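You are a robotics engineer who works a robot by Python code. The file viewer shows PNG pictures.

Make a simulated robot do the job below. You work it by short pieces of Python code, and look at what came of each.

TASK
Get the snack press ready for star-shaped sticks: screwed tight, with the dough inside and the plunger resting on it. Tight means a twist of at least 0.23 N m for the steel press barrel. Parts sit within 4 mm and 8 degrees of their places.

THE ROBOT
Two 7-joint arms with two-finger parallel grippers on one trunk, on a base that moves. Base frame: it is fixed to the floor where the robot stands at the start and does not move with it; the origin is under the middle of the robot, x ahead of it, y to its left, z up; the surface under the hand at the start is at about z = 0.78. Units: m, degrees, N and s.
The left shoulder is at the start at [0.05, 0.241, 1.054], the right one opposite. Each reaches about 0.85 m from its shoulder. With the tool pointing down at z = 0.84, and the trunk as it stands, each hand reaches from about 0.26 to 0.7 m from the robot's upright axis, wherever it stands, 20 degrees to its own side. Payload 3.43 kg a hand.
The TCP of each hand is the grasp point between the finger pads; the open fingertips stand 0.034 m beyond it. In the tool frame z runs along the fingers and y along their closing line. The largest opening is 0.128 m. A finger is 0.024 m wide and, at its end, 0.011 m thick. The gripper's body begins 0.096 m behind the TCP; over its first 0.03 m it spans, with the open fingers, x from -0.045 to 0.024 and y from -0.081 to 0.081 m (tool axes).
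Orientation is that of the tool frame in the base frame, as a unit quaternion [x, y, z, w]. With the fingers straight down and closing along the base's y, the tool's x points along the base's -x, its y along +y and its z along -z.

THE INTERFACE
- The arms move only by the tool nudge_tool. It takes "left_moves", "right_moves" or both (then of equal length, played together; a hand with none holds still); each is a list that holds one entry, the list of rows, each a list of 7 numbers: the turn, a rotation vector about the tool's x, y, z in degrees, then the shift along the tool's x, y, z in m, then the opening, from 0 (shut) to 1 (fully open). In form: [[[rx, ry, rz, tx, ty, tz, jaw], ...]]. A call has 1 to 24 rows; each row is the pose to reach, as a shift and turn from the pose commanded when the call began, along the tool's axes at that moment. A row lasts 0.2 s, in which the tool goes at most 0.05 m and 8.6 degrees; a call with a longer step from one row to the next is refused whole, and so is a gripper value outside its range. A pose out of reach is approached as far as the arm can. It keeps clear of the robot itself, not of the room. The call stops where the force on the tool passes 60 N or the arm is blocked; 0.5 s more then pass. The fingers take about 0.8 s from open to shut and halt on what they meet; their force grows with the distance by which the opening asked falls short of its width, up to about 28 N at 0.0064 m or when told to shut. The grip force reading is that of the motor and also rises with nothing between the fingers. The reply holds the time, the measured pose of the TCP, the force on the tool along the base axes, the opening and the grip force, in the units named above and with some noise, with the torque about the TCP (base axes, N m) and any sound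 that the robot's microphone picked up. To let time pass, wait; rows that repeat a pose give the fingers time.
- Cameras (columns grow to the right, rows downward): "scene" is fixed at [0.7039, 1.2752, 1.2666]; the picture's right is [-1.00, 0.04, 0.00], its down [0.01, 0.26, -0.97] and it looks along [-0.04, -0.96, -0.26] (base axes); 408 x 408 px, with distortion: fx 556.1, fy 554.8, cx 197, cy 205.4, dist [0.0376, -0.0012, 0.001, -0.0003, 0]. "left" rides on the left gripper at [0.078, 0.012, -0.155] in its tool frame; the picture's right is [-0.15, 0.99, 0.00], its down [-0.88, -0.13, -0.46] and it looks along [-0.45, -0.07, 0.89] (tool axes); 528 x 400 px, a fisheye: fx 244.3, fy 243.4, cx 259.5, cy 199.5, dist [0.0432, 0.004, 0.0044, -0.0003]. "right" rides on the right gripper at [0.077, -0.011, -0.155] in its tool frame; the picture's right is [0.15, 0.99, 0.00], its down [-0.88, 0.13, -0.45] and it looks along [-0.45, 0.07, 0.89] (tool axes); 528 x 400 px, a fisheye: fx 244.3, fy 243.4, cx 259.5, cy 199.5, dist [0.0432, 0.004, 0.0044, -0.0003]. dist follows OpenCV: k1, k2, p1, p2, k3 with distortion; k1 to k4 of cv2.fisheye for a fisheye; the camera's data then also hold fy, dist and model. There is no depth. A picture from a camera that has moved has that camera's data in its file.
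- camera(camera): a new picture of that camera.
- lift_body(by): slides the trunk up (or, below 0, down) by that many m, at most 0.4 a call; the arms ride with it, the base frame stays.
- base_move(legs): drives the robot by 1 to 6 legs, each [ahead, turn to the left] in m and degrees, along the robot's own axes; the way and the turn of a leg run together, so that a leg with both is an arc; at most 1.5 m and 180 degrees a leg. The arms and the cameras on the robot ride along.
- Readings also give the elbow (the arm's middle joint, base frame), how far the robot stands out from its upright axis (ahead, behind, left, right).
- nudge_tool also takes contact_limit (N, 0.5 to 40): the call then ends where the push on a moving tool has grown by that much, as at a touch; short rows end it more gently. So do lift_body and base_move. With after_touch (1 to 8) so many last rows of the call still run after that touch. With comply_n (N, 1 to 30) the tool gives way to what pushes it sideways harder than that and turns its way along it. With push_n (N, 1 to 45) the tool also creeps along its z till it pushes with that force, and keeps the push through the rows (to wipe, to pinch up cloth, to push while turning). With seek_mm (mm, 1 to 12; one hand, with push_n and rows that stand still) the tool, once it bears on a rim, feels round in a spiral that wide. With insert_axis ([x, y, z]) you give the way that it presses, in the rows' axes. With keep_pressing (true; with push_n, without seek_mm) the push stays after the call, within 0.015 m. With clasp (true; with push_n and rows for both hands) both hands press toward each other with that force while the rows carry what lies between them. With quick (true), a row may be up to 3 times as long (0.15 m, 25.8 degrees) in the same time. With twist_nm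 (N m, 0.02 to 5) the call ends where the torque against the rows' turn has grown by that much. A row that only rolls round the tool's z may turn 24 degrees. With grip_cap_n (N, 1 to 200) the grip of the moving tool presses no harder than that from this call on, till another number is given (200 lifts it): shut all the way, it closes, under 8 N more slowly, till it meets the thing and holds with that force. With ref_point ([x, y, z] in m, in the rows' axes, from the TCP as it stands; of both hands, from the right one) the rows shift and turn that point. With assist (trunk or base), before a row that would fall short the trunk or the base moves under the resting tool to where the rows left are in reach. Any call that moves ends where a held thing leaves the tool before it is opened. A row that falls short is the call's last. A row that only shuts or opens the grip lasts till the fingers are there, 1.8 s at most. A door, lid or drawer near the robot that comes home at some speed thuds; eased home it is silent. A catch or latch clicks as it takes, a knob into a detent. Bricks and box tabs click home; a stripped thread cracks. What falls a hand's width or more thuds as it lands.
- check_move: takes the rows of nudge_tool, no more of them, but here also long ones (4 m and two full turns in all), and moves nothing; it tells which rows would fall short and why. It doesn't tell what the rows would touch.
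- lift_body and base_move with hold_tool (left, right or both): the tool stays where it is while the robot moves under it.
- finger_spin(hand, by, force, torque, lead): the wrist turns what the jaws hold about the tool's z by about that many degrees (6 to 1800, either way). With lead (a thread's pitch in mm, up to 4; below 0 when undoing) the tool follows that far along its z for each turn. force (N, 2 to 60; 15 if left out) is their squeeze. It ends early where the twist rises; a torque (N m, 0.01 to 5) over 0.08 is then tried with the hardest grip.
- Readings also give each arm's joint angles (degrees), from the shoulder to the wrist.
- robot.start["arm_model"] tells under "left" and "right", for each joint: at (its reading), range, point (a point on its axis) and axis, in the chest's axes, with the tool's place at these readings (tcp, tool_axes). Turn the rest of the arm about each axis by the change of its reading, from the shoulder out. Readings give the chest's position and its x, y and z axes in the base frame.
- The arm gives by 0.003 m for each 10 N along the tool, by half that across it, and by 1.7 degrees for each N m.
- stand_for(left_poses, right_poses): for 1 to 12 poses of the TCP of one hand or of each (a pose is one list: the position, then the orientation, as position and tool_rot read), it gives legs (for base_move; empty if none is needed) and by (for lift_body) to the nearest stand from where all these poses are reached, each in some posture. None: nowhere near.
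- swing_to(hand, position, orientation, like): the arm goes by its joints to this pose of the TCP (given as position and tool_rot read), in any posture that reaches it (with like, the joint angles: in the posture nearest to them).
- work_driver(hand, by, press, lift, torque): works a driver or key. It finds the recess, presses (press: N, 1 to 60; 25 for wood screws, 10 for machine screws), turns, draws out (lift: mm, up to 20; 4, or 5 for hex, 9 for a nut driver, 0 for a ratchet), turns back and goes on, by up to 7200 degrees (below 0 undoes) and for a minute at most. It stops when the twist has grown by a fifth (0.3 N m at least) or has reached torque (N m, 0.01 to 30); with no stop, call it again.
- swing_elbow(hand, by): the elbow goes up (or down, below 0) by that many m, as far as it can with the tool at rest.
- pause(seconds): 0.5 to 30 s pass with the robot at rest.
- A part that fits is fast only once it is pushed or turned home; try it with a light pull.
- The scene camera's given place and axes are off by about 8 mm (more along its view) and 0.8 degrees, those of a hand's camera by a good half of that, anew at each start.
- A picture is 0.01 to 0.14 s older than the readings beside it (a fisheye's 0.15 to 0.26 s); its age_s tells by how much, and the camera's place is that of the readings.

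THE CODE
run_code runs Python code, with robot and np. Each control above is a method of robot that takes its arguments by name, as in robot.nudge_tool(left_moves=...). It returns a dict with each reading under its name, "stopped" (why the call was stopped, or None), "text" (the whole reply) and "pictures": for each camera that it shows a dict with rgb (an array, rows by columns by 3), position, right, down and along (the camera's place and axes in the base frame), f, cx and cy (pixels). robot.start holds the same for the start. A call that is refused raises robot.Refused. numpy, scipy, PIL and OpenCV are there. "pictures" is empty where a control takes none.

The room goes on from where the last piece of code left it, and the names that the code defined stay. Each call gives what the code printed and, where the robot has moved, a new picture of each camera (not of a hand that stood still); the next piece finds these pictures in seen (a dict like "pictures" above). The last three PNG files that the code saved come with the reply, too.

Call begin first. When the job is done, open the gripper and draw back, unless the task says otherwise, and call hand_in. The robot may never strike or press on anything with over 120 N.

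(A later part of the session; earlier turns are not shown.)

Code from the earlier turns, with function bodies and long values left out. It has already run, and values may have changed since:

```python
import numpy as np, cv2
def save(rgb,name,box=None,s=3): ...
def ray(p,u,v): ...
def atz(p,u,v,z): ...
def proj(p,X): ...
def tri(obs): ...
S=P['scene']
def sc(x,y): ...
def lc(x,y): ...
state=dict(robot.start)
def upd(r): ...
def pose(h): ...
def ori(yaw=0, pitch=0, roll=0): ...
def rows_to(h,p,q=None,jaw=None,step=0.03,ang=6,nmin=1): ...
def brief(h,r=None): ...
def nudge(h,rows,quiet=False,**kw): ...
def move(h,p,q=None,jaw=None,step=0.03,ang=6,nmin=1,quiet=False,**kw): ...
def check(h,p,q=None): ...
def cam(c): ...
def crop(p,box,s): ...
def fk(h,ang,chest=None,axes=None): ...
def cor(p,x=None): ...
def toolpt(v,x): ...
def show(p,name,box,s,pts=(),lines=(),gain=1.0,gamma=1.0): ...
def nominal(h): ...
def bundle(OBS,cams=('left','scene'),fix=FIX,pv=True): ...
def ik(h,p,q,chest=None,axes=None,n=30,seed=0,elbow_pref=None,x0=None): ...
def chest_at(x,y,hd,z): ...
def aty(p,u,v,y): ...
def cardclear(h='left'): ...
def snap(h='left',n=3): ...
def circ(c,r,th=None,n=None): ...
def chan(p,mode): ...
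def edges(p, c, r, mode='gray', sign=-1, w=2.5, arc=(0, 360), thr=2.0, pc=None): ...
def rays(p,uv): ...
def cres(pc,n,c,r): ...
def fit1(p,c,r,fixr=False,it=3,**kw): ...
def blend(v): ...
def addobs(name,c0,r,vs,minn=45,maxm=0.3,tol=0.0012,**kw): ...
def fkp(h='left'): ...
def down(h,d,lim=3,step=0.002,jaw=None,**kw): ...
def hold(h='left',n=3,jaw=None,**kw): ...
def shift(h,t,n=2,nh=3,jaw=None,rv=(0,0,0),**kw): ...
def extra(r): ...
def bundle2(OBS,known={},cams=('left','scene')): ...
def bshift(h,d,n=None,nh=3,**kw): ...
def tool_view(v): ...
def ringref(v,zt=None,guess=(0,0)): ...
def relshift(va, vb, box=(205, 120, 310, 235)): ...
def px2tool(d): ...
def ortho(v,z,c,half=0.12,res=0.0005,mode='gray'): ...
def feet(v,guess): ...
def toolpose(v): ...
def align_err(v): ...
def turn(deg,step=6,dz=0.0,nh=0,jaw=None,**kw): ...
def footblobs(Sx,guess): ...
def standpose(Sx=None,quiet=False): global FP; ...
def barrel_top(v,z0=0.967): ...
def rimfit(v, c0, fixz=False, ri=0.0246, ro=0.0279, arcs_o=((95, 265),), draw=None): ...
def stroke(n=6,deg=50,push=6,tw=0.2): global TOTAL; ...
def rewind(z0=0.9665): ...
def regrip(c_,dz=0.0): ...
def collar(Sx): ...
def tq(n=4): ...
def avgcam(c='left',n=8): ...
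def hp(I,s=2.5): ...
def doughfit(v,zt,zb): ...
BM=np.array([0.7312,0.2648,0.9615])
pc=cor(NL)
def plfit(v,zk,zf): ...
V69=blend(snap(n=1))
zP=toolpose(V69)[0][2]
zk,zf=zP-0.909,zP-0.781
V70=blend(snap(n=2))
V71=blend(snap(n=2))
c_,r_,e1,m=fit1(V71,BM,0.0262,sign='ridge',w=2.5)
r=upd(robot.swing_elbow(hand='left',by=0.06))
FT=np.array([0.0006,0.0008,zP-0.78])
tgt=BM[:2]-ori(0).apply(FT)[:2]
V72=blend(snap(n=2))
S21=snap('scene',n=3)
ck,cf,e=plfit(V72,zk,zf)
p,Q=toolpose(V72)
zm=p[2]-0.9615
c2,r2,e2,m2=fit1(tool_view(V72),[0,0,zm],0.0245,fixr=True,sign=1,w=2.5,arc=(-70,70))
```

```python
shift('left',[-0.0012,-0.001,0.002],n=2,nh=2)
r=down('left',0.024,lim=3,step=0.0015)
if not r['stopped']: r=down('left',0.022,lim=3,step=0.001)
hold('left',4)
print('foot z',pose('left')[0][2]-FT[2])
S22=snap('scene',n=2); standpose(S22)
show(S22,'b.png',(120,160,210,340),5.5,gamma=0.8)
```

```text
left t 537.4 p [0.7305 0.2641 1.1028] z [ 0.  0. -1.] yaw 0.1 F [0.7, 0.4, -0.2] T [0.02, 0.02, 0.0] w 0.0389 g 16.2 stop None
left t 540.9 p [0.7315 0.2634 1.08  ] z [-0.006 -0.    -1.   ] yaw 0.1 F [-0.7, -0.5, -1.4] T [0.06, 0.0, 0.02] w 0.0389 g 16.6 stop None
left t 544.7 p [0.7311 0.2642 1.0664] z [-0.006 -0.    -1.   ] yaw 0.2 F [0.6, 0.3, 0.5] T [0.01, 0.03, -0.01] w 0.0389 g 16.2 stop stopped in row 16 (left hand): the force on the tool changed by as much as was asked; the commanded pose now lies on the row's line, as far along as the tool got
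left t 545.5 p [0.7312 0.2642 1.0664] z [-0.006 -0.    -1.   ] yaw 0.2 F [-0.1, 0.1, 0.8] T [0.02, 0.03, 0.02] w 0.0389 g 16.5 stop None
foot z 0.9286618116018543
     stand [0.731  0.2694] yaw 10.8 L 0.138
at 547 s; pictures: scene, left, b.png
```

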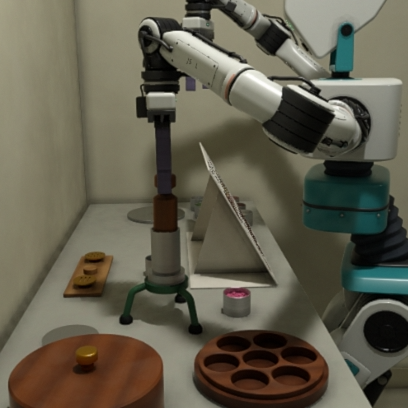

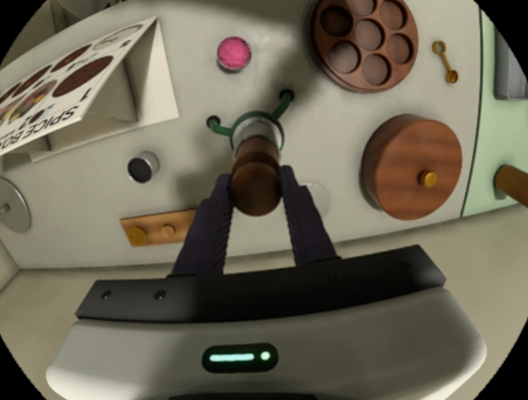

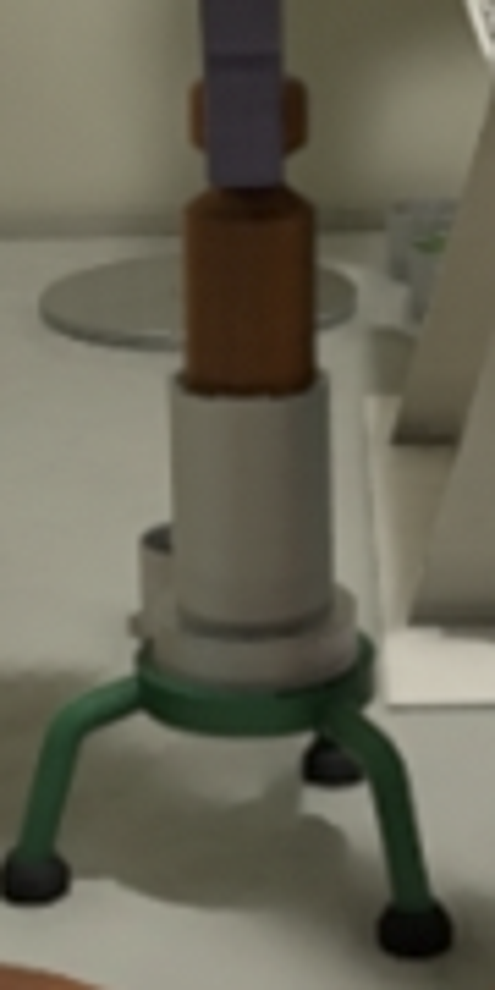

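```python
nudge('left',[[0,0,0,0,0,0,j/128] for j in (42,46,52,60,70,80,90,90)])
bshift('left',[0,0,0.06],n=8,nh=0,contact_limit=4); cardclear()
move('left',[0.72,0.40,1.125],ori(0),jaw=1.0); cardclear()
r=upd(robot.base_move(legs=[[-0.15,0]],contact_limit=8)); print(r['stopped'],state['robot x, y, heading']); extra(r); brief('left')
r=upd(robot.pause(seconds=3)); extra(r)
S23=snap('scene',n=3); standpose(S23); collar(S23)
V73=blend(snap(n=2))
im=np.concatenate([S['rgb'][130:408],S23['rgb'][130:408]],0)
save(im,'a.png',None,2.5)
show(S23,'b.png',(115,160,215,340),5.5,gamma=0.8,pts=[(u,'cyan') for u in proj(cor(S23),[[0.7312,0.2648,0.9287+0.135],[0.7312,0.2648,0.9615]])])
show(V73,'c.png',(60,60,460,300),3)
```

```text
left t 549.1 p [0.7331 0.2643 1.0676] z [-0.006 -0.    -1.   ] yaw 0.2 F [-0.5, -0.6, 0.4] T [-0.03, -0.02, -0.02] w 0.0899 g 0.0 stop None
left t 552.1 p [0.7314 0.2646 1.1266] z [-0.006 -0.    -1.   ] yaw 0.2 F [0.0, 0.8, 0.0] T [0.0, 0.03, -0.02] w 0.0899 g 0.0 stop None
card: upper 0.265 fore 0.332 hand 0.18 elbow [0.5221, 0.4333, 1.2297] j [168.1, 73.0, -137.5, 99.5, 113.7, -115.5, 43.1] chest z 1.1296
left t 552.8 p [0.7322 0.2668 1.1273] z [-0.006 -0.002 -1.   ] yaw 0.2 F [-0.2, -0.3, 0.4] T [0.01, -0.03, -0.02] w 0.1278 g 0.0 stop None
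  > left hand out of reach, approached as far as the arm can: row 1 (row 1: joint 1, 6 at its end (1 is at the shoulder); short by 0.024 m and 0.0 degrees)
card: upper 0.265 fore 0.332 hand 0.182 elbow [0.5214, 0.4324, 1.2259] j [168.0, 73.3, -137.5, 99.3, 113.3, -115.7, 42.7] chest z 1.1296
None [0.1221, 0.009, -19.9]
left t 556.2 p [0.5897 0.318  1.1266] z [-0.006 -0.002 -1.   ] yaw 0.1 F [0.3, 0.2, -0.2] T [0.01, 0.01, -0.04] w 0.1278 g 0.0 stop None
     stand [0.7311 0.2695] yaw 11.0 L 0.1379
     collar top 274.80 bottom 283.40 ring bottom 293.60  gap(mm) 20.9
at 562 s; pictures: scene, right, left, a.png, b.png, c.png
```

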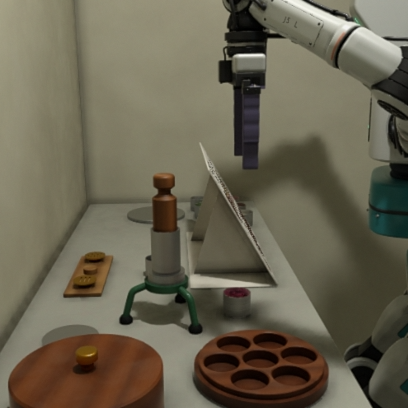

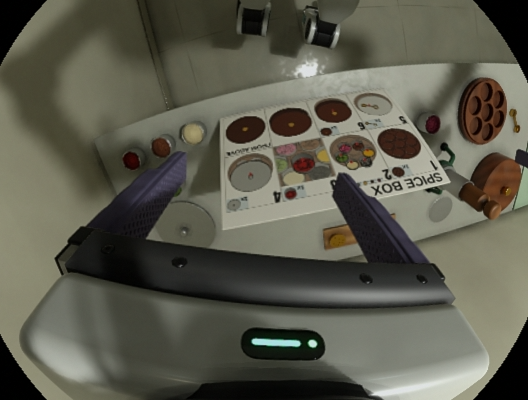

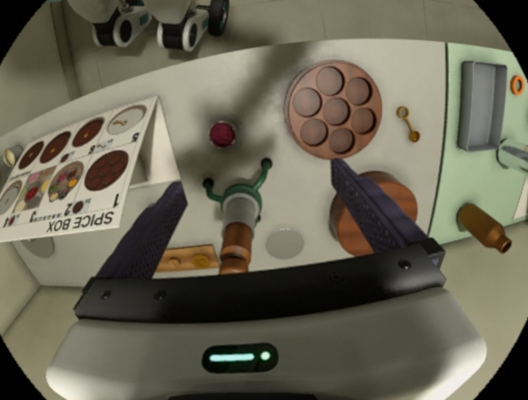

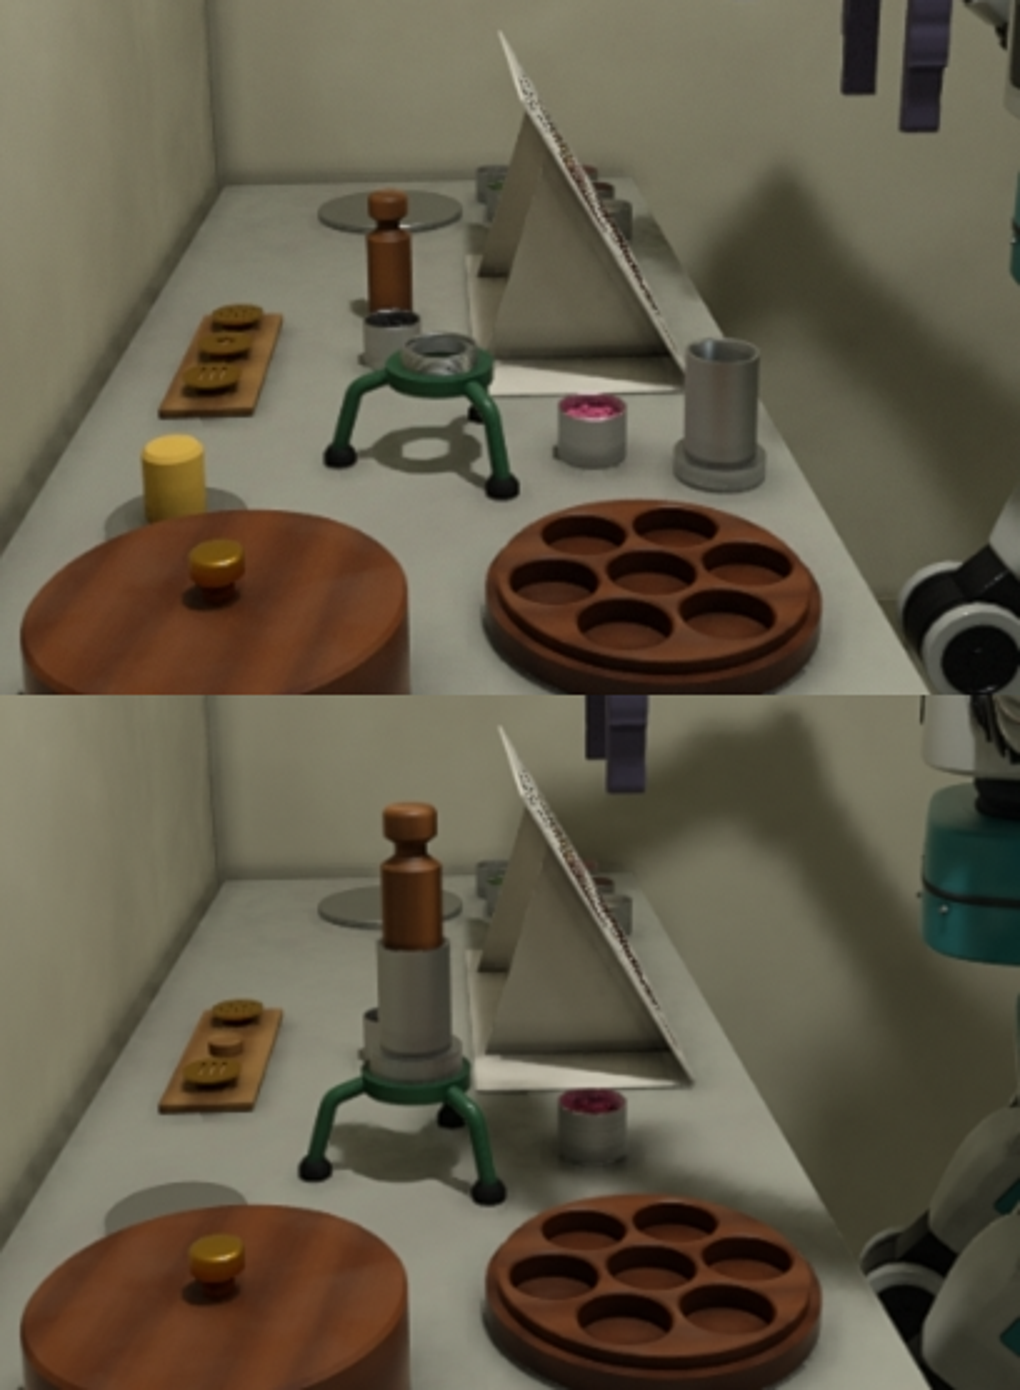

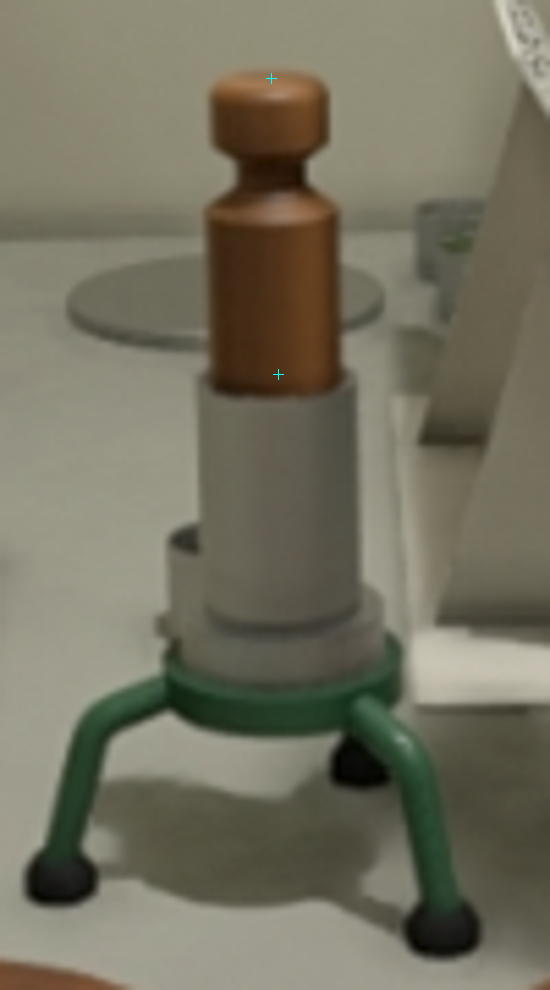

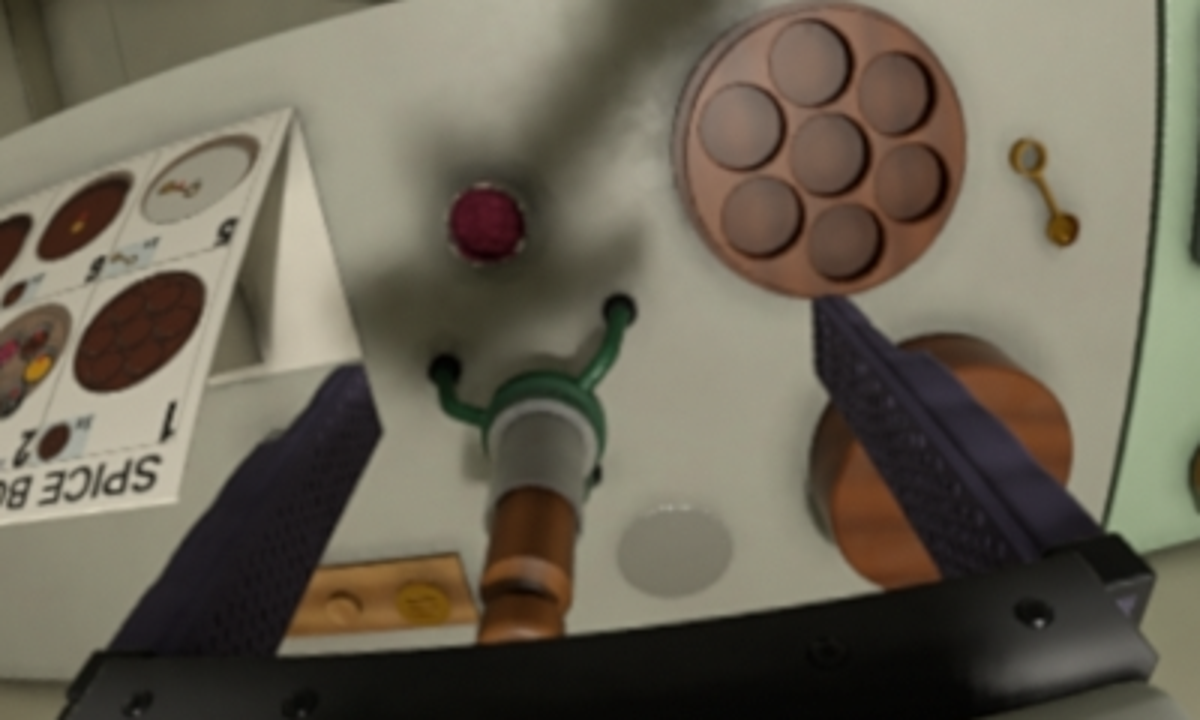

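Request:
hand_in()

```text
Handed in.
```

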